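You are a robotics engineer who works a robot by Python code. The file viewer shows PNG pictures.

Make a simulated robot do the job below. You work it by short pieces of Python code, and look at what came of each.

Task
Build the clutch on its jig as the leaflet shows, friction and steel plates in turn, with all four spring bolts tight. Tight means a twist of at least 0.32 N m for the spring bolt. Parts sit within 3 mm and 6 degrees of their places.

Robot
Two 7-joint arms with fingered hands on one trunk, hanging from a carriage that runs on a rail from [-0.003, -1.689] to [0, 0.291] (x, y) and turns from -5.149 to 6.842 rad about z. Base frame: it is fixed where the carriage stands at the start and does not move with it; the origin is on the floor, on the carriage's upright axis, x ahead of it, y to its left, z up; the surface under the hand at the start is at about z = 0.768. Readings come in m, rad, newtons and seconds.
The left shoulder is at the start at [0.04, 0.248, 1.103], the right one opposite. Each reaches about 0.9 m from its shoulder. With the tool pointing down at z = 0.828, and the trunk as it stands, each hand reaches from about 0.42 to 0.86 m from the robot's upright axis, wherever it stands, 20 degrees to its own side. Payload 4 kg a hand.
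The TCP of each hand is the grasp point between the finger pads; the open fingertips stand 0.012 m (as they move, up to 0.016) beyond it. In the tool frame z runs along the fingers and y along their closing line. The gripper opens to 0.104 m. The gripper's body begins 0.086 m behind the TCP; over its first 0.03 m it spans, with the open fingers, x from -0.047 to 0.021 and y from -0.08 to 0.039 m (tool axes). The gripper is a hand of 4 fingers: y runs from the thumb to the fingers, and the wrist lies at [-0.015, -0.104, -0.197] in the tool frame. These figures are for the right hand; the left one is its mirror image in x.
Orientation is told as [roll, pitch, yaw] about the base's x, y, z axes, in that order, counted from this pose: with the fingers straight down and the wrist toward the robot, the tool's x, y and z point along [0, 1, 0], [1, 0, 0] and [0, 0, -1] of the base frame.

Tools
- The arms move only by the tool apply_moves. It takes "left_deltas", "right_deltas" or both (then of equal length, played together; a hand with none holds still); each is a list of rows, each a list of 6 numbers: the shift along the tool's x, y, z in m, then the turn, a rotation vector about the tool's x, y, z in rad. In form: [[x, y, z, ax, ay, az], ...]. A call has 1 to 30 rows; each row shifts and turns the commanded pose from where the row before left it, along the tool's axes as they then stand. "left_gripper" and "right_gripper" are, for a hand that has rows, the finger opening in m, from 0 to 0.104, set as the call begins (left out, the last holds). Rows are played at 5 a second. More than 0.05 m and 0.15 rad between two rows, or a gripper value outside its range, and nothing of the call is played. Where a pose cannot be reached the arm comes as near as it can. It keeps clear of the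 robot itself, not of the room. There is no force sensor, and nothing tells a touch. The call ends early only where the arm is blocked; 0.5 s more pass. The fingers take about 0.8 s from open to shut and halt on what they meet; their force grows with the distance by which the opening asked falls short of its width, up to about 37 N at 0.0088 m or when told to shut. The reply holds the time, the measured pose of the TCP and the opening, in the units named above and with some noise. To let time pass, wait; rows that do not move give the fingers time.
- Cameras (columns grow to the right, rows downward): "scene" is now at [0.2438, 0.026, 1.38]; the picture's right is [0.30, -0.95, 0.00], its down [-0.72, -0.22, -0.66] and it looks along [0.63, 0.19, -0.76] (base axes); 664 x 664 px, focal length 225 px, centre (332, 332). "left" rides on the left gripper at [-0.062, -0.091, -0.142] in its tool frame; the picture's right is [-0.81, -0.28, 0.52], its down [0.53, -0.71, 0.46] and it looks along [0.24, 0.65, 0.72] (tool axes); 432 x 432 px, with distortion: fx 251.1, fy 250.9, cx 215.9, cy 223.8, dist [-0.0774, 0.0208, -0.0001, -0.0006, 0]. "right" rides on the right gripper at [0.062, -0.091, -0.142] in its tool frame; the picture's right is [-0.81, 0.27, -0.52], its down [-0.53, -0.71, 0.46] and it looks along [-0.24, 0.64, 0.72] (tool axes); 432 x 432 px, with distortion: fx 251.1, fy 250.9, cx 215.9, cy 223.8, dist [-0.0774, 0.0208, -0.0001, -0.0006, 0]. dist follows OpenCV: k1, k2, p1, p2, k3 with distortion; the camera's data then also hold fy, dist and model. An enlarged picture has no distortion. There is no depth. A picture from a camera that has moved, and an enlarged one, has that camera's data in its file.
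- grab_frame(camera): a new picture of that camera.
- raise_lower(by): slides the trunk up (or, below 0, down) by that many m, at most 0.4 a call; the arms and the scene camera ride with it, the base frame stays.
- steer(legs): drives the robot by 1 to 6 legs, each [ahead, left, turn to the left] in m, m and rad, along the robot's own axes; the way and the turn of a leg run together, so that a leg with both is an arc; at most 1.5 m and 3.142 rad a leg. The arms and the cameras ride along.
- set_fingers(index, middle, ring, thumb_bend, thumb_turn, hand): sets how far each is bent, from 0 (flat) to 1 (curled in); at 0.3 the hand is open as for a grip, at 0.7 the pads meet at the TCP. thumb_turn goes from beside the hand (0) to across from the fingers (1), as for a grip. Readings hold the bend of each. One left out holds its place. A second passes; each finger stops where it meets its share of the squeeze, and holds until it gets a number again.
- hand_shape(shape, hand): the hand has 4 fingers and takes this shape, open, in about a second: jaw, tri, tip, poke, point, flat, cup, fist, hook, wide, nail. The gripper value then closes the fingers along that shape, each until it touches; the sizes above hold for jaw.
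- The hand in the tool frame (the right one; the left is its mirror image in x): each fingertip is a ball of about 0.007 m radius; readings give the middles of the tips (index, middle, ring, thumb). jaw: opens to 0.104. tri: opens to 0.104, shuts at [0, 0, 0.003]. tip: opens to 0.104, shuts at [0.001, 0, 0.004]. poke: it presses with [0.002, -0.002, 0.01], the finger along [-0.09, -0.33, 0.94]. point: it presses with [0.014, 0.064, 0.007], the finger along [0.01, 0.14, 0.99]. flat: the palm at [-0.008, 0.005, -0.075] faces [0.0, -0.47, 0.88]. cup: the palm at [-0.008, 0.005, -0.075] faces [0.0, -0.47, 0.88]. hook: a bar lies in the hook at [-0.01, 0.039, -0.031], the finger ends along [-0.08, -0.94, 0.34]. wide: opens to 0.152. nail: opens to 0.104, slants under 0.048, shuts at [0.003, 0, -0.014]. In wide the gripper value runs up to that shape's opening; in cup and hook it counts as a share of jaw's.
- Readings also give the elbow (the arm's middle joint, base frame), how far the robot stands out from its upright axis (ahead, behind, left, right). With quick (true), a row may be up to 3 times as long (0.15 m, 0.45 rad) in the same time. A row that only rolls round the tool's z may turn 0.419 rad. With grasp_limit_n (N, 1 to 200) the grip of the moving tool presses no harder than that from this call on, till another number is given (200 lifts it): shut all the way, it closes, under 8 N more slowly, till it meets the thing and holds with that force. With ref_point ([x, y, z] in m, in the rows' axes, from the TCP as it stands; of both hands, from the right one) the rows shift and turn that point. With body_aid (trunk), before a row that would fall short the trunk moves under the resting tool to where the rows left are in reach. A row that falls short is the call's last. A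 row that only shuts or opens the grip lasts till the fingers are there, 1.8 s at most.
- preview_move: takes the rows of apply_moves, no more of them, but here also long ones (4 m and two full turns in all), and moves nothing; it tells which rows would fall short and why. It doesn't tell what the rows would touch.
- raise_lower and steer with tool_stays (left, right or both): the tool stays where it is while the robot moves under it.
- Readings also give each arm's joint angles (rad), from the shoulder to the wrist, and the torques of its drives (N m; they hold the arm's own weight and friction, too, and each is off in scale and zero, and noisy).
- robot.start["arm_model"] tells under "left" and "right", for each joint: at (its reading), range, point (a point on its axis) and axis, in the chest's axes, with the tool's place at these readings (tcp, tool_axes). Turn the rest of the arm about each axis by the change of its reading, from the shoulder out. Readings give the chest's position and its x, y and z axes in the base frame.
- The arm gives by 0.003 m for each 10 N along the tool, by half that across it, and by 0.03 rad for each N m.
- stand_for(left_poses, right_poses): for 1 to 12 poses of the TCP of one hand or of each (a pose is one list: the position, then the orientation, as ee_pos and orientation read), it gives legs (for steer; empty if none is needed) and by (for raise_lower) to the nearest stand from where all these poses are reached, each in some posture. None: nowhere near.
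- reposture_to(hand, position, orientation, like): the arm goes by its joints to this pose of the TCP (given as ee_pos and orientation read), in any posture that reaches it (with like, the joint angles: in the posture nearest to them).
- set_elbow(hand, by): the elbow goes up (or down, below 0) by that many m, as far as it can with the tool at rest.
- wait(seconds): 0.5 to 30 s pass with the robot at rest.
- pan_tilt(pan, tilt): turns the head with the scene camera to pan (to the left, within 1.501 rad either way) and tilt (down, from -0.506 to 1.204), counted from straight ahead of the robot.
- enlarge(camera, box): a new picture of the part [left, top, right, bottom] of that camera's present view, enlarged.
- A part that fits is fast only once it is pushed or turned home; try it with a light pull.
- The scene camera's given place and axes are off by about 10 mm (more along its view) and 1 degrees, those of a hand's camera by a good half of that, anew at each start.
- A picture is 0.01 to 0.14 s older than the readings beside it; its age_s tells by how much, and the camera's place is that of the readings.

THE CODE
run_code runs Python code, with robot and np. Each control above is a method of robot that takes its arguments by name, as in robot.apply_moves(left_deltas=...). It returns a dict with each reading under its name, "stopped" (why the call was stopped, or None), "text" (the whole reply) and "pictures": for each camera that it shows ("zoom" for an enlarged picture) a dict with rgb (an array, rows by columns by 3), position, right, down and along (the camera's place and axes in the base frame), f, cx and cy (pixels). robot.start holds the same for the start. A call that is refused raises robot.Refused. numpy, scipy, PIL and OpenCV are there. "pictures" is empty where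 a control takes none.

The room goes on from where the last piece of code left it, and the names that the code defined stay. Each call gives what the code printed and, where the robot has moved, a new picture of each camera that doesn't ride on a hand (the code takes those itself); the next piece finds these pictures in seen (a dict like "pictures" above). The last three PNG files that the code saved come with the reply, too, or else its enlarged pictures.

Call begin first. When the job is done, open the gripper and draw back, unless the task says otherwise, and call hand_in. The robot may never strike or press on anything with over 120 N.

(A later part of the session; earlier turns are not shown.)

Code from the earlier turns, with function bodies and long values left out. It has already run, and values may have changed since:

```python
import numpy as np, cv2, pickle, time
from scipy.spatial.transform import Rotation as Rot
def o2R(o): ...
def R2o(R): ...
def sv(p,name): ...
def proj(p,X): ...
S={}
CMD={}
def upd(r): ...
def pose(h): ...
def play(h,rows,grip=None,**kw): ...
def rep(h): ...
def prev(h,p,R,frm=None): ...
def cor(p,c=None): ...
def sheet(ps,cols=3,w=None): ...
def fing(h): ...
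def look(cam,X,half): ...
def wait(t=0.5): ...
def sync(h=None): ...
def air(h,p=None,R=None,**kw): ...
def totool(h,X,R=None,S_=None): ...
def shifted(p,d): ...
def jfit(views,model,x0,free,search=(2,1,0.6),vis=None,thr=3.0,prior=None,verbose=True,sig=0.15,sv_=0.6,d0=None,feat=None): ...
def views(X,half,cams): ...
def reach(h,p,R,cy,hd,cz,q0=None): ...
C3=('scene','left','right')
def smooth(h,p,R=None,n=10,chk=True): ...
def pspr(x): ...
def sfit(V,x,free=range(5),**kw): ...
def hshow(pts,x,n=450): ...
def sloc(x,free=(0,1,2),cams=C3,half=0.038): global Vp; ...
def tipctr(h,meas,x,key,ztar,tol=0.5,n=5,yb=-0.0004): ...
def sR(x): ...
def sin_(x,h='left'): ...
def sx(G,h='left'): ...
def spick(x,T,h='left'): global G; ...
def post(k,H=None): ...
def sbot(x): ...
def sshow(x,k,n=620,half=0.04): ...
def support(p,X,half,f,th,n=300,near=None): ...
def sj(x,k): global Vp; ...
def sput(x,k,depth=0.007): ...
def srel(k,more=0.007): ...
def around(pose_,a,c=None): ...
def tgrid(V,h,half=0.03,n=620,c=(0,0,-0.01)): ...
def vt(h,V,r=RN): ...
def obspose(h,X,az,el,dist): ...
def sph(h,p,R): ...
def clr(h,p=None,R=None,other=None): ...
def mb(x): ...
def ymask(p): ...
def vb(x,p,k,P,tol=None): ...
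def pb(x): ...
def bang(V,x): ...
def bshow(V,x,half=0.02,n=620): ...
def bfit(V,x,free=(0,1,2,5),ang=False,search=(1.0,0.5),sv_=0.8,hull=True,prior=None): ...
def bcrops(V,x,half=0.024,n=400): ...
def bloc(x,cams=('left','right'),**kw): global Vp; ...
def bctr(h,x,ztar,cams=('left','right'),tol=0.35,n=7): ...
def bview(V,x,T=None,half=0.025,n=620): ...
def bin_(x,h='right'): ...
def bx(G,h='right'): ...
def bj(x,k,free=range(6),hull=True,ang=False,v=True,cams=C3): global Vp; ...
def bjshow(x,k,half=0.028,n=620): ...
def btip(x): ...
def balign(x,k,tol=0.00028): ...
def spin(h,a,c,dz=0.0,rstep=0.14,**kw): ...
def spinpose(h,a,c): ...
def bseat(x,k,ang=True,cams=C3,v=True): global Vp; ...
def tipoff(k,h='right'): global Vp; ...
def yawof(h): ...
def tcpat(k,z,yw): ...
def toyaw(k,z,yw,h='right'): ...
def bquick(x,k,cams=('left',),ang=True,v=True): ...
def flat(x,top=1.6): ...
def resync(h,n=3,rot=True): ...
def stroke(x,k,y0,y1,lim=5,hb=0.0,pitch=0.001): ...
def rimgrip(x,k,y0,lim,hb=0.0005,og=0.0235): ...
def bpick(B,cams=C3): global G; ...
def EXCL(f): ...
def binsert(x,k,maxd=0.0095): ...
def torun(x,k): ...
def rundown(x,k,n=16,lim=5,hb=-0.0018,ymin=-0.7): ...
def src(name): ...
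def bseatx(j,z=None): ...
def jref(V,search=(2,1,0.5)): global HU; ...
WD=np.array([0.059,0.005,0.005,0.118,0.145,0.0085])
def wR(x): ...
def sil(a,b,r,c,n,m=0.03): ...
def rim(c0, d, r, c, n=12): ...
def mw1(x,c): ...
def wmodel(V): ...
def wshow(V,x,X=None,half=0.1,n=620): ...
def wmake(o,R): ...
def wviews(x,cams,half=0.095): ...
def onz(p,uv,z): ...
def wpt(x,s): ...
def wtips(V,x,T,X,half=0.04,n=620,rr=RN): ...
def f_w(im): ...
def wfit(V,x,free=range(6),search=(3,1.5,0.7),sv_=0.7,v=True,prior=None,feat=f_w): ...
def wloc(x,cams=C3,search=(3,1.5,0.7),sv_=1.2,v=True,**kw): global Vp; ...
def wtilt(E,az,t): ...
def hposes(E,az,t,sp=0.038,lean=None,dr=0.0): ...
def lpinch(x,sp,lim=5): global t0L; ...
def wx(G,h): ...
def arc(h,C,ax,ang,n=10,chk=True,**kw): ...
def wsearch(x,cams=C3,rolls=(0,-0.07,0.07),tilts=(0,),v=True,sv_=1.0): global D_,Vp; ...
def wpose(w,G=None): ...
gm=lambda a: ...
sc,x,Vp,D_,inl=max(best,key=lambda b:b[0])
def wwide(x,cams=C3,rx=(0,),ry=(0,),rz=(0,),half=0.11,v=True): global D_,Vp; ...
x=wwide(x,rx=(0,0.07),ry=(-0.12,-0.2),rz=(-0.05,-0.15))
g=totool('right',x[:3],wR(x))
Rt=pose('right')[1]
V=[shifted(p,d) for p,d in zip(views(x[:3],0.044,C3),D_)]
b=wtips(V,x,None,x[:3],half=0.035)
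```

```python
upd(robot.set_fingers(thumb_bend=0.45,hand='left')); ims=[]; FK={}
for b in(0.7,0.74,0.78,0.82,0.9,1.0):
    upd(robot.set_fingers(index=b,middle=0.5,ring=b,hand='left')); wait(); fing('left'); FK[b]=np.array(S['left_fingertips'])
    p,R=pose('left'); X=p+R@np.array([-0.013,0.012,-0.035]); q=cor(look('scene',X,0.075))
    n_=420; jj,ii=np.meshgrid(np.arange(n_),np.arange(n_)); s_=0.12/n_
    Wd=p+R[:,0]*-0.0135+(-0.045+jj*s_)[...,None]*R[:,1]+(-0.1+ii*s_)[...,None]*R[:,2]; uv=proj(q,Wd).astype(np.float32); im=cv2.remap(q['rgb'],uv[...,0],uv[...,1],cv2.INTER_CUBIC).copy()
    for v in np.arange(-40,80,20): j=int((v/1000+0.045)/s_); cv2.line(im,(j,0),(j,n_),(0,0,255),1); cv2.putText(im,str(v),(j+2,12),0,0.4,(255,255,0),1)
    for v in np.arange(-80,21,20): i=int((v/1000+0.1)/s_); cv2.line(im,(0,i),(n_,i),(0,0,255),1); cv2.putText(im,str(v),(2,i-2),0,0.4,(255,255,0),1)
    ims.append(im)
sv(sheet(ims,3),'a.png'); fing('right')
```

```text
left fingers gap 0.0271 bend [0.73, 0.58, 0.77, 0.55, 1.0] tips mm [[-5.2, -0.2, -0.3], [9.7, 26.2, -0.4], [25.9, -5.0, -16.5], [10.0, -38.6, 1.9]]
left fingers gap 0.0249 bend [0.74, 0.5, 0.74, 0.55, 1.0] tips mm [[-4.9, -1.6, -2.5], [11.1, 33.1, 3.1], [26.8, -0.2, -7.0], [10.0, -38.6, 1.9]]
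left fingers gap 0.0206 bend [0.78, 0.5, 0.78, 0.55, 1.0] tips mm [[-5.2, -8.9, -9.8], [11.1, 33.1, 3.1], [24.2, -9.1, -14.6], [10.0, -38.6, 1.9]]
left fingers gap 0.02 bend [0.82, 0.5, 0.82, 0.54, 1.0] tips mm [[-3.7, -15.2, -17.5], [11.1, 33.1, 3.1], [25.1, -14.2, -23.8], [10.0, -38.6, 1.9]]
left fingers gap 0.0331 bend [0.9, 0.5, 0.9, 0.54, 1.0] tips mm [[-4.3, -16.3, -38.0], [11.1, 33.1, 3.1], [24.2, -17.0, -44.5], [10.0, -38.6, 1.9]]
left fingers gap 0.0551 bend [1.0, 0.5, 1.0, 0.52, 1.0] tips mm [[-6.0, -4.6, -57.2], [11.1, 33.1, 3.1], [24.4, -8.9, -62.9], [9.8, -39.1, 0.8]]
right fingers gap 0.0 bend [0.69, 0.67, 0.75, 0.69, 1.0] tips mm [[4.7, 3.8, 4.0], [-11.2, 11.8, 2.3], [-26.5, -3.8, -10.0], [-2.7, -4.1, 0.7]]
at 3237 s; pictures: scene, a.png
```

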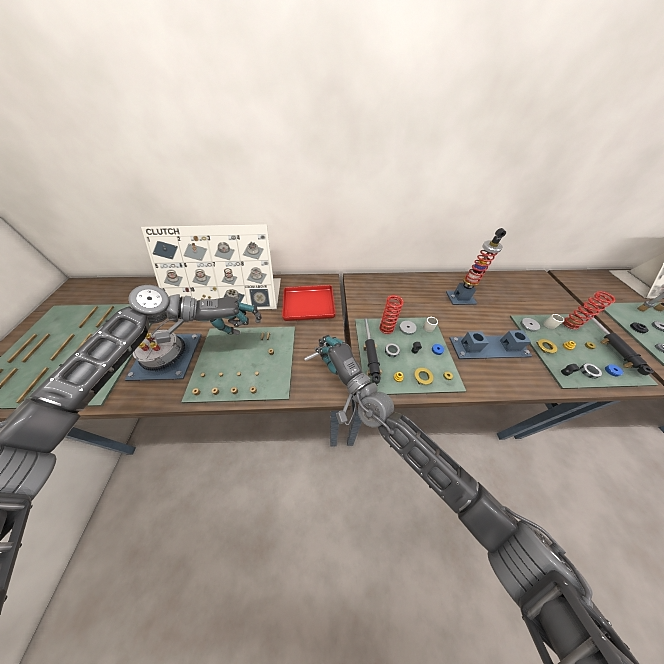

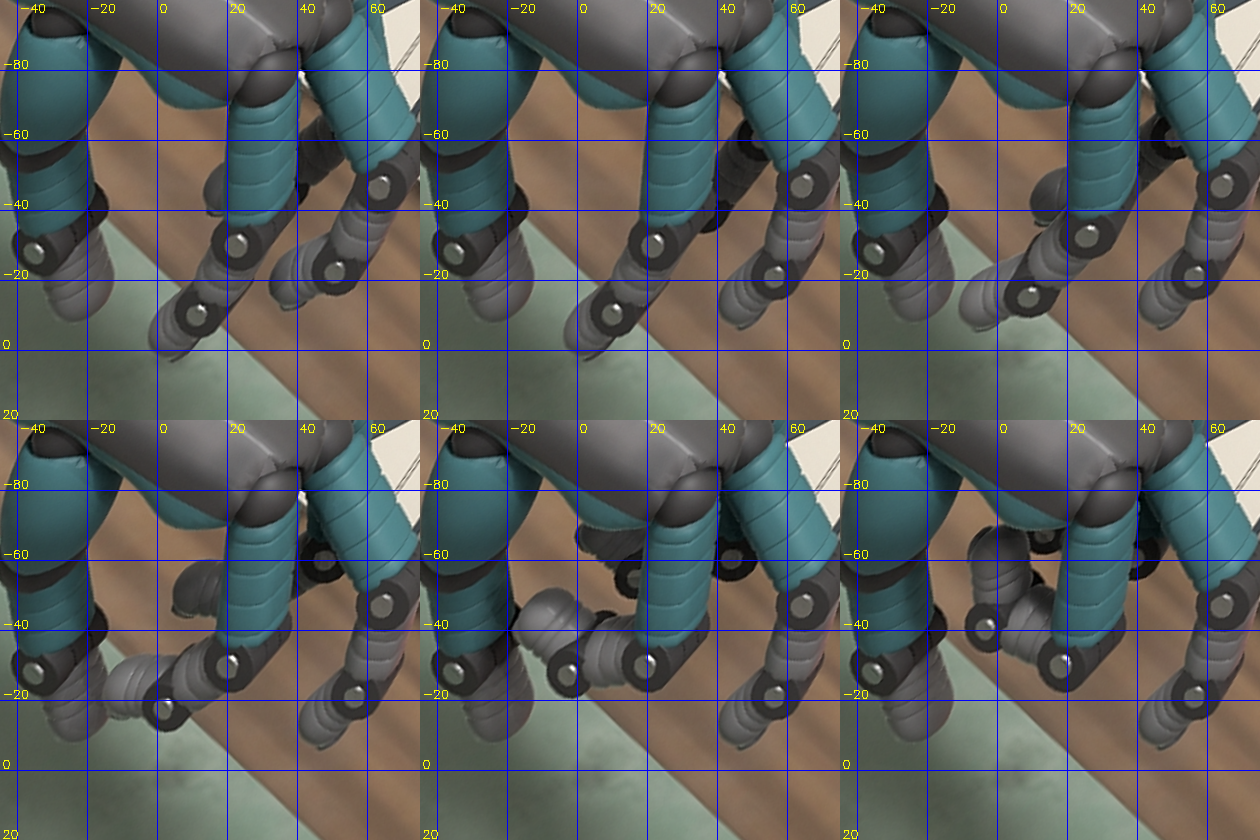

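```python
from scipy.spatial.transform import Slerp
def Rg(g,psi):
    g=np.array(g,float); g/=np.linalg.norm(g); ax=np.cross(g,[0,0,1.]); s=np.linalg.norm(ax); Q=Rot.from_rotvec(ax/max(s,1e-9)*np.arcsin(min(1,s))).as_matrix(); return o2R([0,0,psi])@Q
def poserows(h,poses):
    pp,Rq=CMD[h]; rows=[]
    for p,R in poses: rows.append([float(v) for v in np.r_[Rq.T@(p-pp),Rot.from_matrix(Rq.T@R).as_rotvec()]]); pp,Rq=p,R
    return rows
sync(); x=wwide(x); cg=totool('right',x[:3])[0]; E0=wpt(x,0.142); d0=wR(x)[:,2]; t0_=np.arcsin(-d0[2]); dh=d0*[1,1,0]/np.linalg.norm(d0[:2])
R0_=CMD['right'][1]; R1_=Rg([-0.5,0.05,0.86],0.25); SL=Slerp([0,1],Rot.from_matrix([R0_,R1_])); print(t0_,R2o(R1_),np.linalg.norm(Rot.from_matrix(R0_.T@R1_).as_rotvec()))
def upose(s):
    t=t0_+(np.pi/2-t0_)*s; E=np.r_[E0[:2]+dh*0.008*(np.sin(t)-np.sin(t0_)),E0[2]+0.008*(np.cos(t)-np.cos(t0_))+0.002*s]; T=E-0.142*(dh*np.cos(t)+np.array([0,0,-np.sin(t)])); R=SL(s).as_matrix(); return T-R@cg,R
rows=poserows('right',[upose(s) for s in np.linspace(0,1,21)[1:]]); print(robot.preview_move(right_deltas=rows)['text'][:300])
q=np.array(S['right_joint angles'])
for s in np.linspace(0,1,9):
    q,e=reach('right',*upose(s),-0.406,-0.196,1.134,q); print(round(s,2),upose(s)[0].round(3),q,round(e,4))
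```

```text
[306] T [ 0.6    -0.4357  0.8644] E [ 0.6999 -0.4464  0.764 ] tool [ -5.2   0.4 -14.9] [ 0.374 -0.603 -0.216] inl 0.77
0.7852908922857865 [0.5266 0.0502 0.2635] 1.1018486890366859
Traceback (most recent call last):
  File "code326", line 12, in <module>
    rows=poserows('right',[upose(s) for s in np.linspace(0,1,21)[1:]]); print(robot.preview_move(right_deltas=rows)['text'][:300])
                           ~~~~~^^^
  File "code326", line 11, in upose
    t=t0_+(np.pi/2-t0_)*s; E=np.r_[E0[:2]+dh*0.008*(np.sin(t)-np.sin(t0_)),E0[2]+0.008*(np.cos(t)-np.cos(t0_))+0.002*s]; T=E-0.142*(dh*np.cos(t)+np.array([0,0,-np.sin(t)])); R=SL(s).as_matrix(); return T-R@cg,R
                                   ~~~~~~^~~~~~~~~~~~~~~~~~~~~~~~~~~~~~~~~
ValueError: operands could not be broadcast together with shapes (2,) (3,)
at 3237 s; pictures: 12884_zoom.png, 12885_zoom.png, 12886_zoom.png
```

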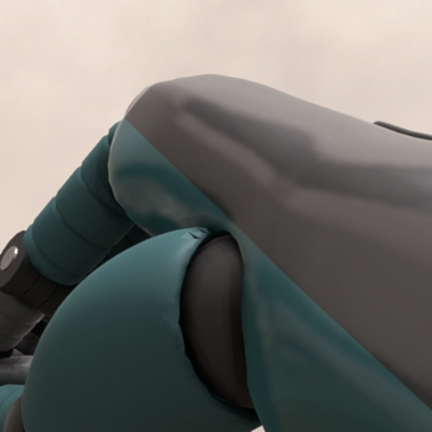

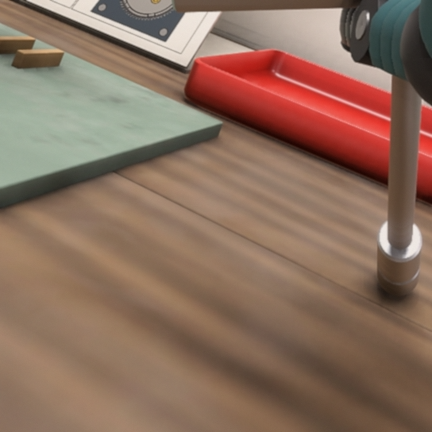

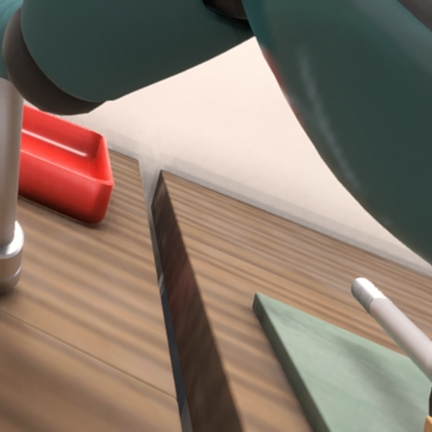

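```python
def upose(s):
    t=t0_+(np.pi/2-t0_)*s; E=np.r_[E0[:2]+dh[:2]*0.008*(np.sin(t)-np.sin(t0_)),E0[2]+0.008*(np.cos(t)-np.cos(t0_))+0.002*s]; T=E-0.142*(dh*np.cos(t)+np.array([0,0,-np.sin(t)])); R=SL(s).as_matrix(); return T-R@cg,R
for psi in(0.25,0.0,-0.25):
    R1_=Rg([-0.5,0.05,0.86],psi); SL=Slerp([0,1],Rot.from_matrix([R0_,R1_]))
    rows=poserows('right',[upose(s) for s in np.linspace(0,1,21)[1:]]); print(psi,robot.preview_move(right_deltas=rows)['text'][:200])
    q=np.array(S['right_joint angles'])
    for s in np.linspace(0,1,9):
        q,e=reach('right',*upose(s),-0.406,-0.196,1.134,q); print(round(s,2),upose(s)[0].round(3),q,round(e,4))
```

```text
0.25 every row is in reach
right fingertips at the last pose, as now bent (base frame): [[0.7, -0.428, 0.891], [0.711, -0.44, 0.883], [0.701, -0.463, 0.888], [0.694, -0.439, 0.89]]
0.0 [ 0.607 -0.423  0.858] [ 0.64  0.39 -1.12  1.54 -1.6  -0.27  2.52] 0.0001
0.12 [ 0.617 -0.424  0.866] [ 0.73  0.41 -1.15  1.57 -0.86 -0.22  1.93] 0.0
0.25 [ 0.627 -0.425  0.873] [ 0.92  0.44 -1.31  1.57 -0.37 -0.28  1.7 ] 0.0
0.38 [ 0.638 -0.427  0.879] [ 1.1   0.44 -1.44  1.53  0.05 -0.31  1.52] 0.0
0.5 [ 0.65  -0.428  0.884] [ 1.27  0.41 -1.57  1.46  0.47 -0.3   1.34] 0.0
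0.62 [ 0.661 -0.43   0.888] [ 1.44  0.35 -1.73  1.36  0.97 -0.28  1.08] 0.0
0.75 [ 0.674 -0.432  0.89 ] [ 1.45  0.29 -1.68  1.21  1.47 -0.41  0.64] 0.0
0.88 [ 0.686 -0.433  0.892] [ 1.35  0.19 -1.44  1.02  1.54 -0.68  0.42] 0.0
1.0 [ 0.698 -0.435  0.892] [ 1.33  0.03 -1.25  0.72  1.54 -0.9   0.26] 0.0
0.0 every row is in reach
right fingertips at the last pose, as now bent (base frame): [[0.705, -0.429, 0.891], [0.713, -0.443, 0.883], [0.697, -0.462, 0.888], [0.696, -0.437, 0.89]]
0.0 [ 0.607 -0.423  0.858] [ 0.64  0.39 -1.12  1.54 -1.6  -0.27  2.52] 0.0001
0.12 [ 0.617 -0.424  0.866] [ 0.7   0.39 -1.12  1.57 -0.85 -0.25  1.89] 0.0
0.25 [ 0.628 -0.426  0.873] [ 0.86  0.42 -1.24  1.58 -0.38 -0.34  1.66] 0.0
0.38 [ 0.639 -0.427  0.879] [ 0.98  0.42 -1.31  1.56 -0.01 -0.41  1.49] 0.0
0.5 [ 0.651 -0.428  0.884] [ 1.08  0.39 -1.35  1.51  0.32 -0.48  1.33] 0.0
0.62 [ 0.663 -0.43   0.888] [ 1.15  0.35 -1.35  1.43  0.62 -0.55  1.17] 0.0
0.75 [ 0.676 -0.432  0.89 ] [ 1.2   0.28 -1.32  1.31  0.86 -0.65  1.01] 0.0
0.88 [ 0.688 -0.433  0.892] [ 1.22  0.2  -1.26  1.16  1.04 -0.77  0.87] 0.0
1.0 [ 0.701 -0.435  0.892] [ 1.26  0.09 -1.19  0.95  1.16 -0.89  0.75] 0.0
-0.25 every row is in reach
right fingertips at the last pose, as now bent (base frame): [[0.709, -0.43, 0.891], [0.713, -0.445, 0.883], [0.693, -0.461, 0.888], [0.698, -0.436, 0.89]]
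0.0 [ 0.607 -0.423  0.858] [ 0.64  0.39 -1.12  1.54 -1.6  -0.27  2.52] 0.0001
0.12 [ 0.617 -0.424  0.866] [ 0.66  0.37 -1.09  1.58 -0.84 -0.27  1.86] 0.0
0.25 [ 0.629 -0.426  0.874] [ 0.79  0.39 -1.18  1.6  -0.41 -0.4   1.64] 0.0
0.38 [ 0.64  -0.427  0.88 ] [ 0.87  0.37 -1.2   1.59 -0.1  -0.51  1.48] 0.0
0.5 [ 0.653 -0.429  0.885] [ 0.93  0.33 -1.18  1.55  0.15 -0.62  1.36] 0.0
0.62 [ 0.665 -0.43   0.888] [ 0.98  0.28 -1.15  1.48  0.35 -0.73  1.27] 0.0
0.75 [ 0.678 -0.432  0.891] [ 1.03  0.22 -1.12  1.38  0.5  -0.83  1.21] 0.0
0.88 [ 0.691 -0.433  0.892] [ 1.09  0.15 -1.1   1.24  0.64 -0.92  1.17] 0.0
1.0 [ 0.704 -0.435  0.892] [ 1.17  0.07 -1.09  1.07  0.77 -1.    1.13] 0.0
at 3237 s; pictures: scene
```

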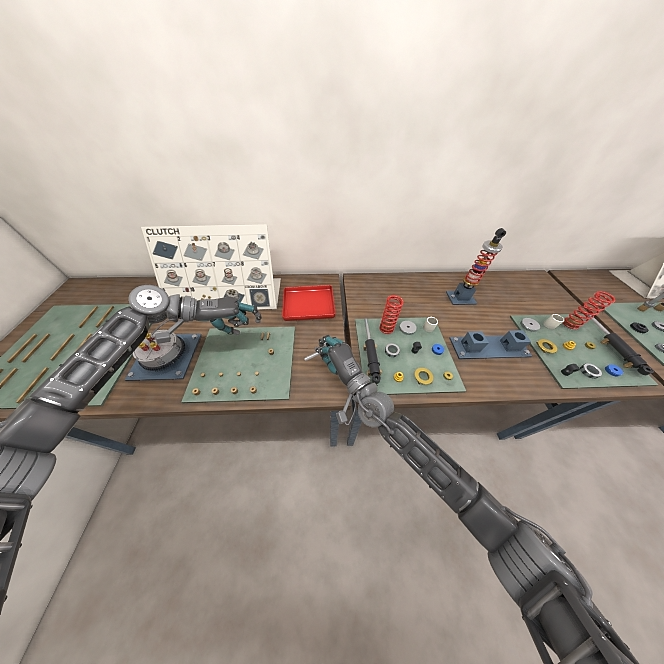

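```python
R1_=Rg([-0.5,0.05,0.86],-0.1); SL=Slerp([0,1],Rot.from_matrix([R0_,R1_]))
def ustep(a,b,n):
    ss=a+(b-a)*(1-np.cos(np.pi*np.arange(1,n+1)/n))/2; play('right',poserows('right',[upose(s) for s in ss])); wait(); rep('right')
def wpred(x,GWp,E=None):
    w=wx(GWp,'right')
    if E is not None:
        d=E-w[:3]; d/=np.linalg.norm(d); u=wR(w)[:,0]; u=u-d*(u@d); u/=np.linalg.norm(u); w=wmake(w[:3],np.c_[u,np.cross(d,u),d])
    return w
for a,b,n in((0,0.25,12),(0.25,0.5,8)):
    Gp=totool('right',x[:3],wR(x)); Ep=wpt(x,0.142); ustep(a,b,n); x=wwide(wpred(x,Gp,Ep),rx=(0,0.06),ry=(0,0.06)); fing('right')
V=[shifted(p,d) for p,d in zip(views(x[:3],0.044,C3),D_)]; b=wtips(V,x,None,x[:3],half=0.035)
sv(np.vstack([wshow(Vp,x),gm(b)]),'a.png')
```

```text
right p [ 0.6277 -0.4249  0.8733] o [ 0.486 -0.781  0.119] err mm [-0.5  0.7 -0.1] rad [-0.002 -0.007 -0.003] gap 0.0
[317, 152, 307, 135] T [ 0.623  -0.4387  0.881 ] E [ 0.6985 -0.4551  0.7618] tool [ -7.    1.  -14.9] [ 0.329 -0.622 -0.247] inl 0.74
right fingers gap 0.0 bend [0.69, 0.67, 0.75, 0.69, 1.0] tips mm [[4.8, 3.2, 4.1], [-11.2, 11.8, 2.3], [-26.5, -3.8, -10.0], [-4.4, -4.5, 0.7]]
right p [ 0.6505 -0.4299  0.8858] o [ 0.528 -0.504  0.033] err mm [-1.2 -1.3  1.5] rad [ 0.002 -0.003 -0.003] gap 0.0
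[190, 147, 300, 149] T [ 0.6479 -0.4417  0.8938] E [ 0.692  -0.4617  0.7603] tool [ -5.9   1.2 -13.2] [ 0.296 -0.64  -0.27 ] inl 0.73
right fingers gap 0.0 bend [0.69, 0.67, 0.75, 0.69, 1.0] tips mm [[4.8, 3.2, 4.1], [-11.2, 11.8, 2.3], [-26.5, -3.8, -10.0], [-4.4, -4.5, 0.7]]
at 3242 s; pictures: scene, a.png
```

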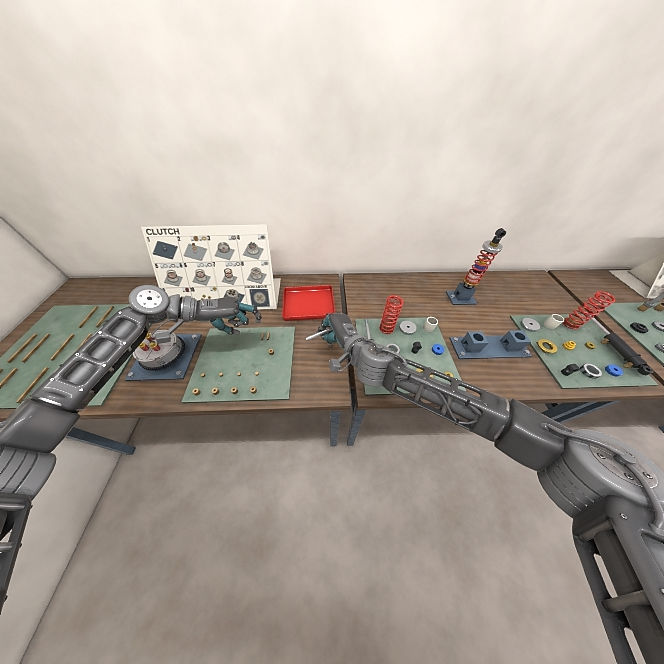

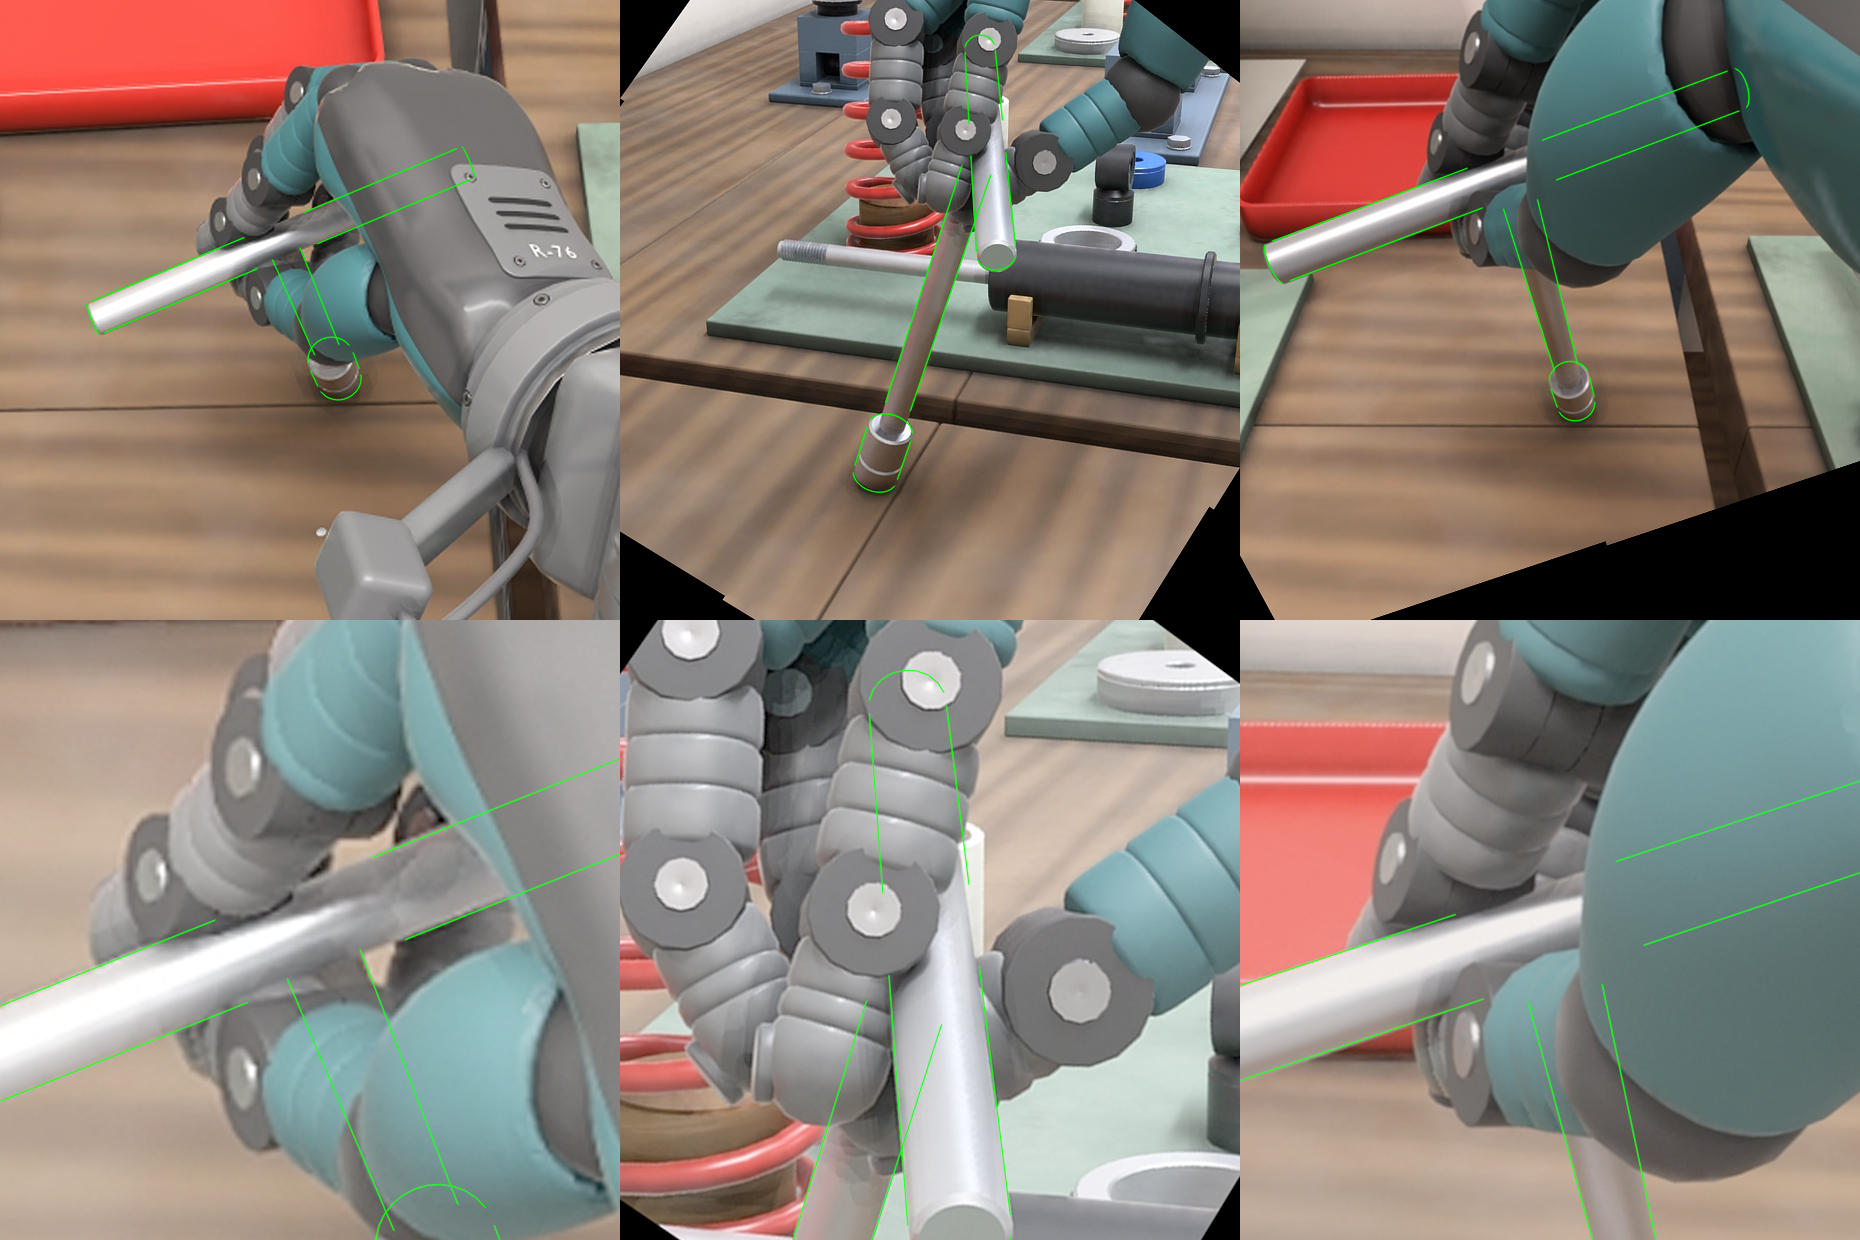

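```python
_up=upose
def upose(s):
    p,R=_up(s); return p+np.array([-0.01,0.03,0.005])*max(0,(s-0.5)*2),R
Gp=totool('right',x[:3],wR(x)); ustep(0.5,1.0,14); wait(); x=wwide(wpred(x,Gp),rx=(0,-0.12,-0.24),ry=(0,0.08)); fing('right'); print(wR(x).round(3))
V=[shifted(p,d) for p,d in zip(views(x[:3],0.044,C3),D_)]; b=wtips(V,x,None,x[:3],half=0.035)
sv(np.vstack([wshow(Vp,x),gm(b)]),'a.png')
```

```text
right p [ 0.6931 -0.4053  0.8965] o [ 0.531  0.052 -0.086] err mm [ 0.8 -0.8 -0.6] rad [0.005 0.001 0.   ] gap 0.0
[365, 149, 264, 111, 204, 151] T [ 0.6935 -0.4175  0.9076] E [ 0.6679 -0.4364  0.7692] tool [ -4.9   1.1 -15.4] [ 0.238 -0.65  -0.318] inl 0.79
right fingers gap 0.0 bend [0.7, 0.67, 0.75, 0.69, 1.0] tips mm [[4.8, 3.2, 4.1], [-11.2, 11.8, 2.3], [-26.5, -3.8, -10.0], [-5.7, -4.6, 0.8]]
[[-0.286  0.941 -0.18 ]
 [ 0.955  0.265 -0.133]
 [-0.078 -0.21  -0.975]]
at 3247 s; pictures: scene, a.png
```

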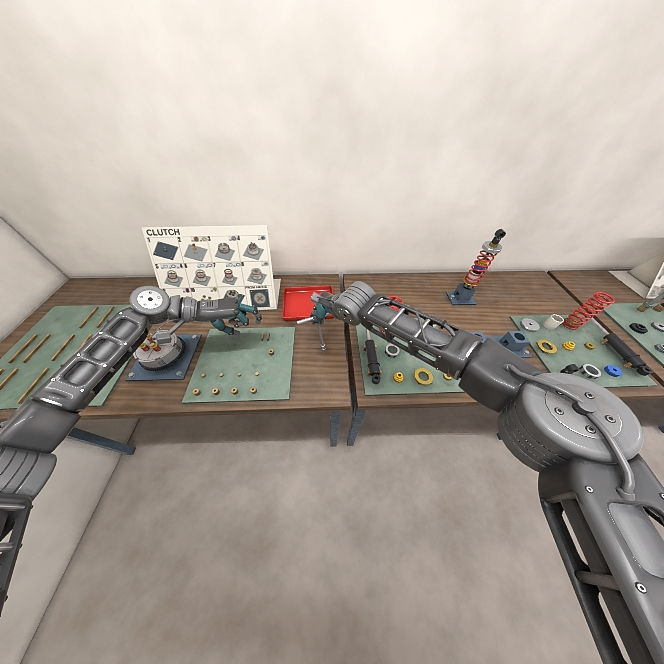

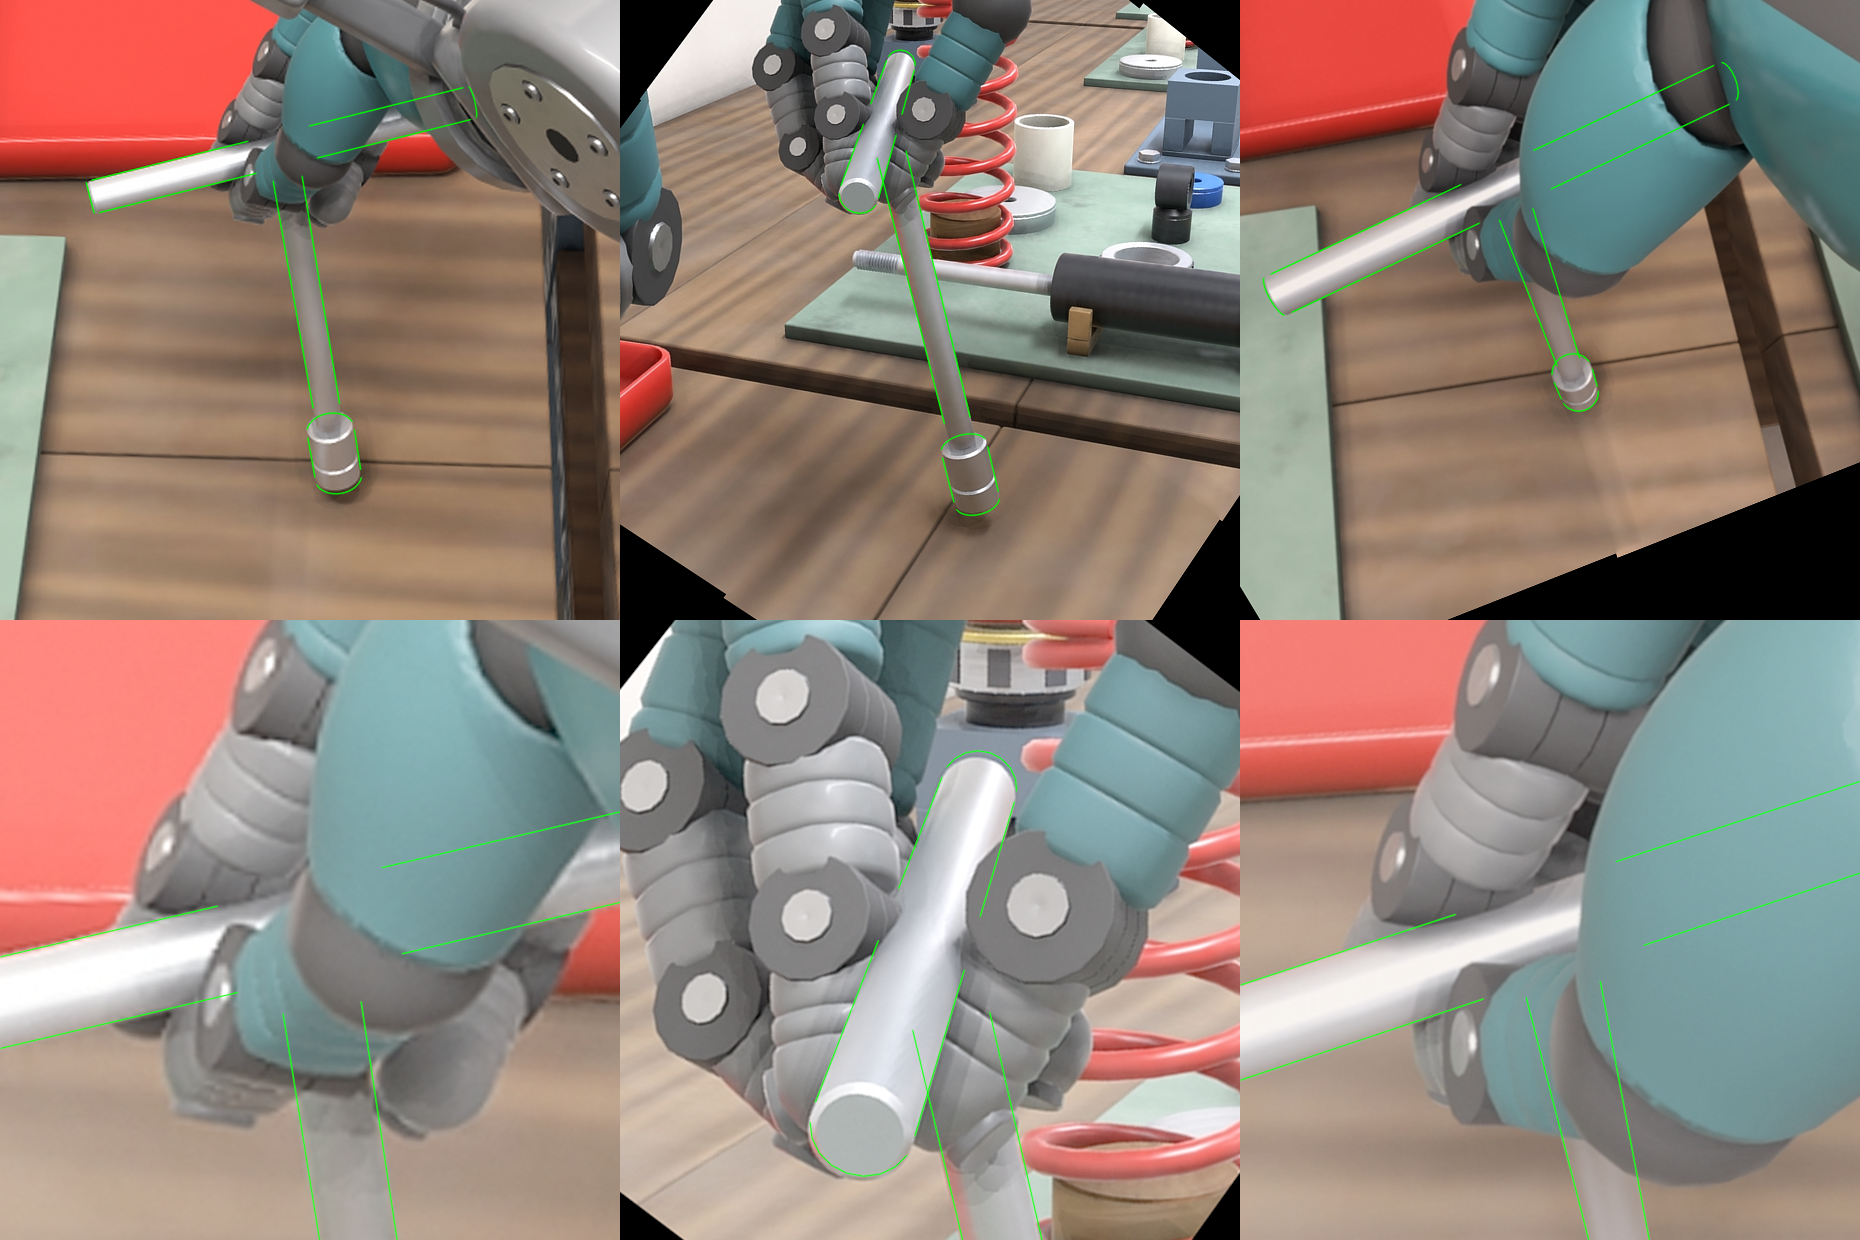

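```python
upd(robot.set_fingers(middle=0.45,hand='right')); wait(); fing('right')
Gp=totool('right',x[:3],wR(x)); cg=Gp[0]; R2_=Rg([-0.48,0.48,0.73],-0.1); T2=np.array([0.61,-0.41,0.91]); p2=T2-R2_@cg
print(R2o(R2_),reach('right',p2,R2_,-0.406,-0.196,1.134),prev('right',p2,R2_)[:100],clr('right',p2,R2_))
smooth('right',p2,R2_,n=14); wait(); 
O=obspose('left',T2-[0,0,0.04],-1.25,np.radians(15),0.33); print(O[0],clr('left',O[0],O[1])); air('left',O[0],O[1],v=False)
x=wwide(wpred(x,Gp),rx=(0,-0.15,-0.3,-0.45,-0.6),ry=(0,0.08)); fing('right'); print(wR(x).round(3))
V=[shifted(p,d) for p,d in zip(views(x[:3],0.044,C3),D_)]; b=wtips(V,x,None,x[:3],half=0.035)
sv(np.vstack([wshow(Vp,x),gm(b)]),'a.png')
```

```text
right fingers gap 0.0 bend [0.69, 0.51, 0.75, 0.69, 1.0] tips mm [[4.8, 3.2, 4.1], [-10.9, 32.4, 4.0], [-25.5, -3.6, -8.9], [-5.7, -4.6, 0.8]]
[0.5817 0.5024 0.0533] (array([ 1.43,  0.11, -1.46,  1.02,  1.65, -1.13,  0.92]), np.float64(0.0)) every row is in reach
right fingertips at the last pose, as now bent (base frame): [[0.605, -0.391,  {'table': 89, 'jig': 412, 'posts': 442, 'leaf': 241, 'hand': 144}
[ 0.6164 -0.2326  0.8832] {'table': 69, 'jig': 139, 'posts': 130, 'leaf': 265, 'hand': 123}
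[153, 129, 340, 184, 216, 116, 188, 126, 163, 177] T [ 0.6108 -0.411   0.9091] E [ 0.5548 -0.418   0.7788] tool [ -6.5   2.1 -16.3] [ 0.034 -0.618 -0.424] inl 0.76
right fingers gap 0.0 bend [0.7, 0.51, 0.75, 0.72, 1.0] tips mm [[4.6, 2.4, 4.3], [-10.9, 32.4, 4.0], [-25.9, -1.9, -9.3], [-6.2, -3.9, 0.7]]
[[-0.421  0.817 -0.394]
 [ 0.897  0.439 -0.049]
 [ 0.133 -0.374 -0.918]]
at 3253 s; pictures: scene, a.png
```

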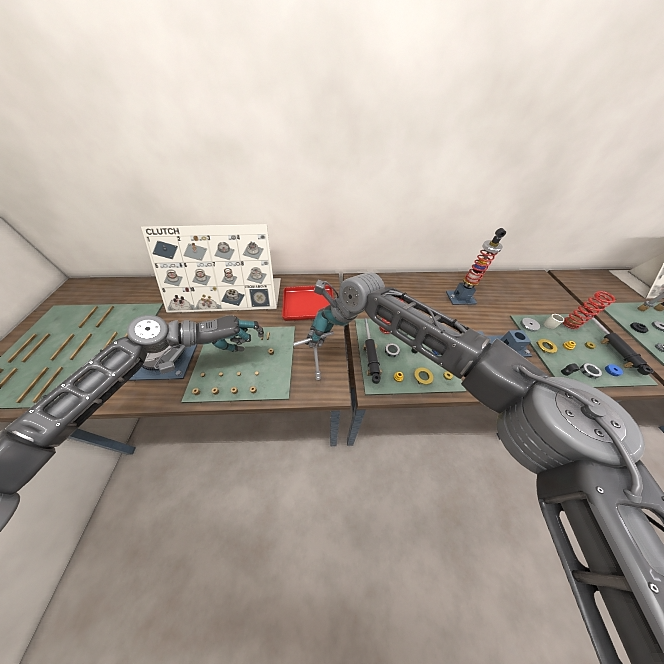

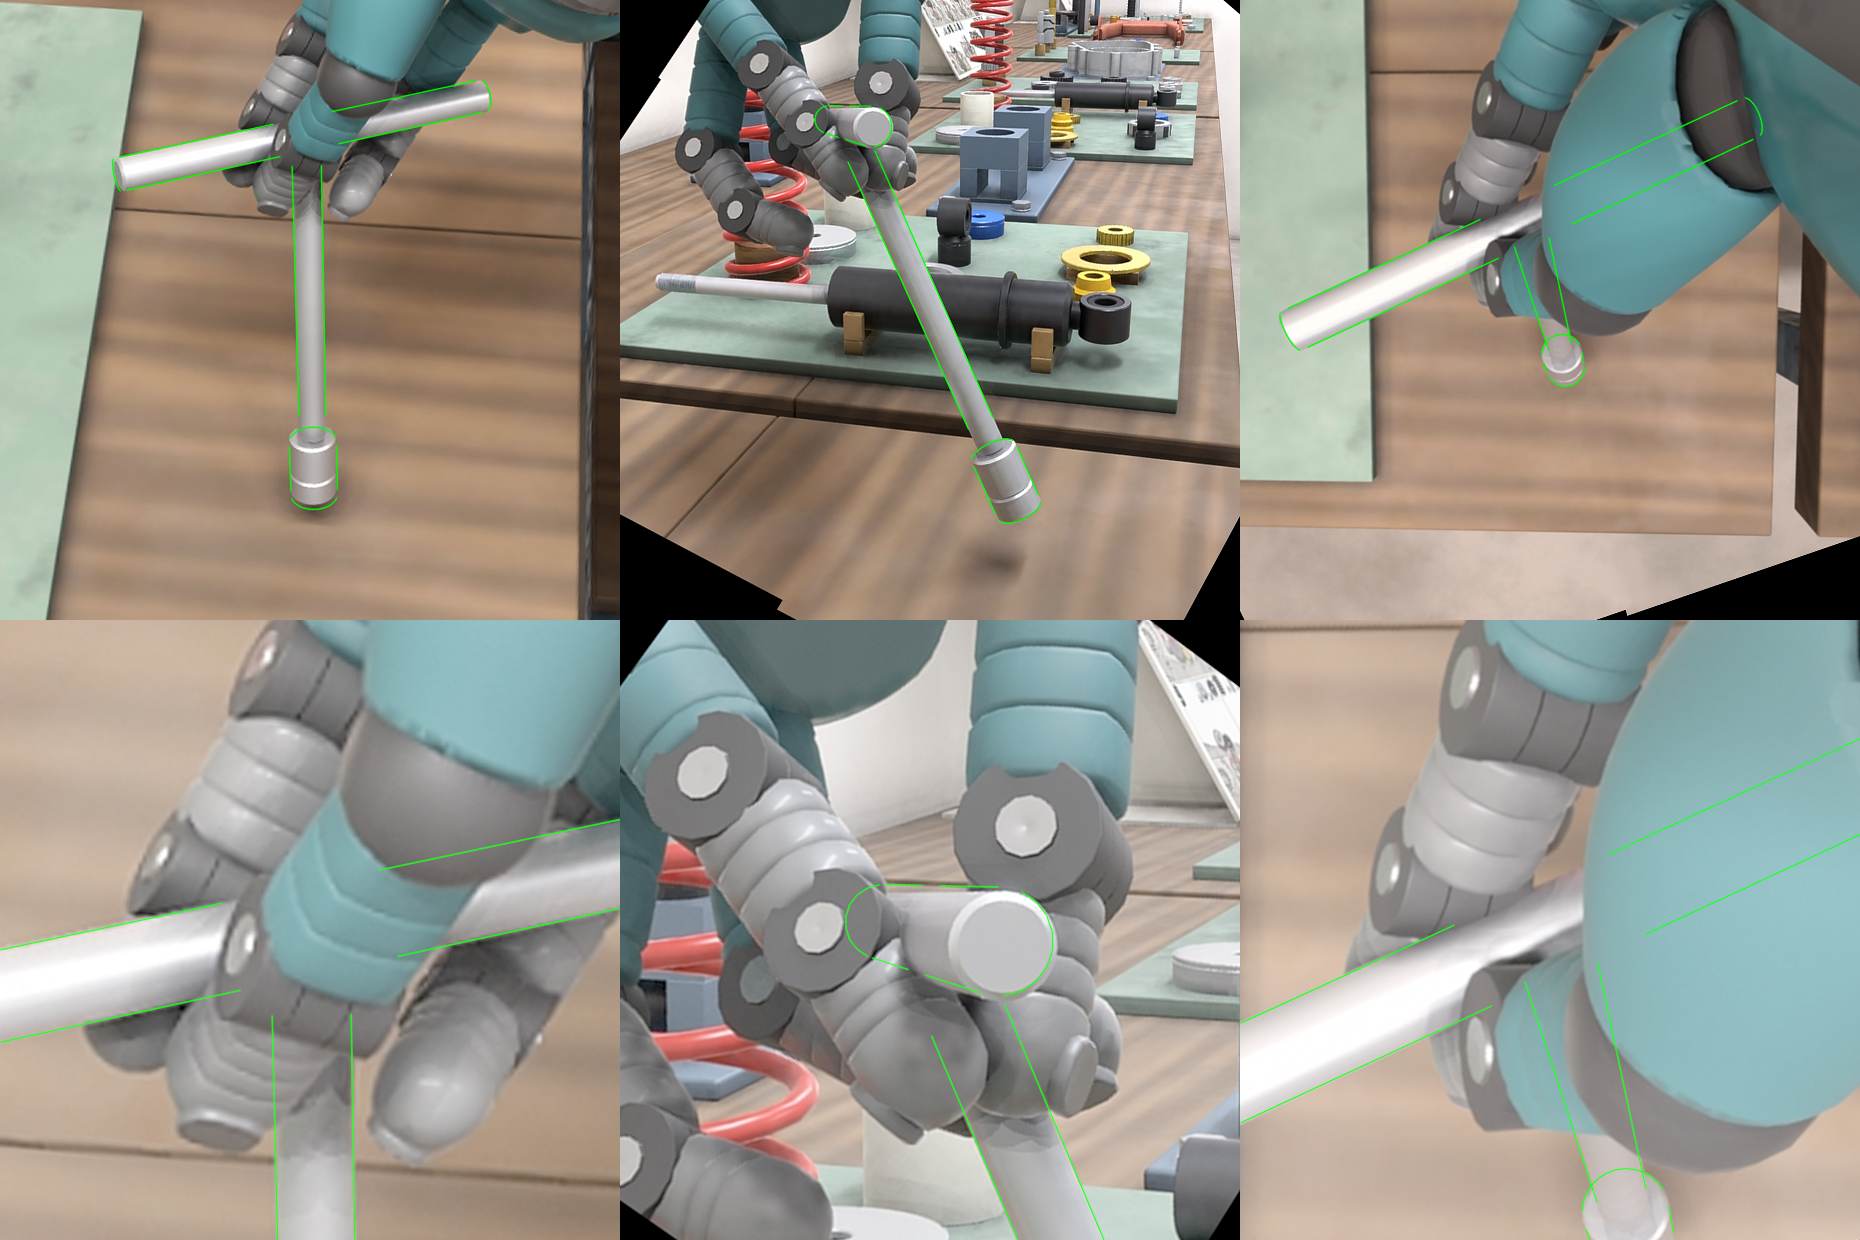

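```python
upd(robot.set_fingers(middle=0.25,hand='right')); wait()
Gp=totool('right',x[:3],wR(x)); cg=Gp[0]; R2_=Rg([-0.42,0.64,0.64],-0.1); T2=np.array([0.62,-0.41,0.903]); p2=T2-R2_@cg
print(R2o(R2_),reach('right',p2,R2_,-0.406,-0.196,1.134),prev('right',p2,R2_)[:40],clr('right',p2,R2_))
smooth('right',p2,R2_,n=8); wait(); fing('right')
def gapit():
    T=np.array(S['right_fingertips']); return (np.linalg.norm(T[0]-T[3])-0.0145)*1000
def sf(**kw):
    upd(robot.set_fingers(hand='right',**kw)); T=np.array(S['right_fingertips'])*1000; print(kw,S['right_bend'],'idx',T[0].round(1),'ring',T[2].round(1),'th',T[3].round(1),'gap %.1f'%gapit())
sf(index=0.74); sf(thumb_bend=0.67); 
x=wwide(wpred(x,Gp),rx=(0,-0.15,-0.3),ry=(0,0.08)); fing('right'); print(wR(x)[:,2].round(3))
V=[shifted(p,d) for p,d in zip(views(x[:3],0.044,C3),D_)]; b=wtips(V,x,None,x[:3],half=0.035)
sv(np.vstack([wshow(Vp,x),gm(b)]),'a.png')
```

```text
[0.5808 0.6963 0.1161] (array([ 1.43, -0.16, -1.35,  0.49,  1.71, -1.39,  0.65]), np.float64(0.0001)) every row is in reach
right fingertips a {'table': 81, 'jig': 408, 'posts': 439, 'leaf': 225, 'hand': 122}
right fingers gap 0.0 bend [0.68, 0.25, 0.76, 0.74, 1.0] tips mm [[4.4, 4.8, 5.2], [-11.0, 66.5, 3.5], [-24.6, -4.1, -10.6], [-4.5, 0.1, -1.5]]
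{'index': 0.74} [0.58, 0.25, 0.76, 0.78, 1.0] idx [ 8.6 17.4  7.7] ring [-24.6  -4.1 -10.6] th [ 0.6  9.1 -4.1] gap 2.0
{'thumb_bend': 0.67} [0.58, 0.25, 0.76, 0.69, 1.0] idx [ 8.6 17.4  7.7] ring [-24.8  -5.1 -10.5] th [-4.4 -9.7  3.4] gap 15.9
[72, 92, 91, 105, 77, 118] T [ 0.6179 -0.4085  0.9033] E [ 0.566  -0.3986  0.7715] tool [ -5.6   0.5 -15.6] [-0.239 -0.509 -0.42 ] inl 0.66
right fingers gap 0.0155 bend [0.58, 0.25, 0.76, 0.69, 1.0] tips mm [[8.6, 17.4, 7.7], [-11.0, 66.5, 3.5], [-24.8, -5.1, -10.5], [-4.4, -9.7, 3.4]]
[-0.365  0.069 -0.928]
at 3259 s; pictures: scene, a.png
```

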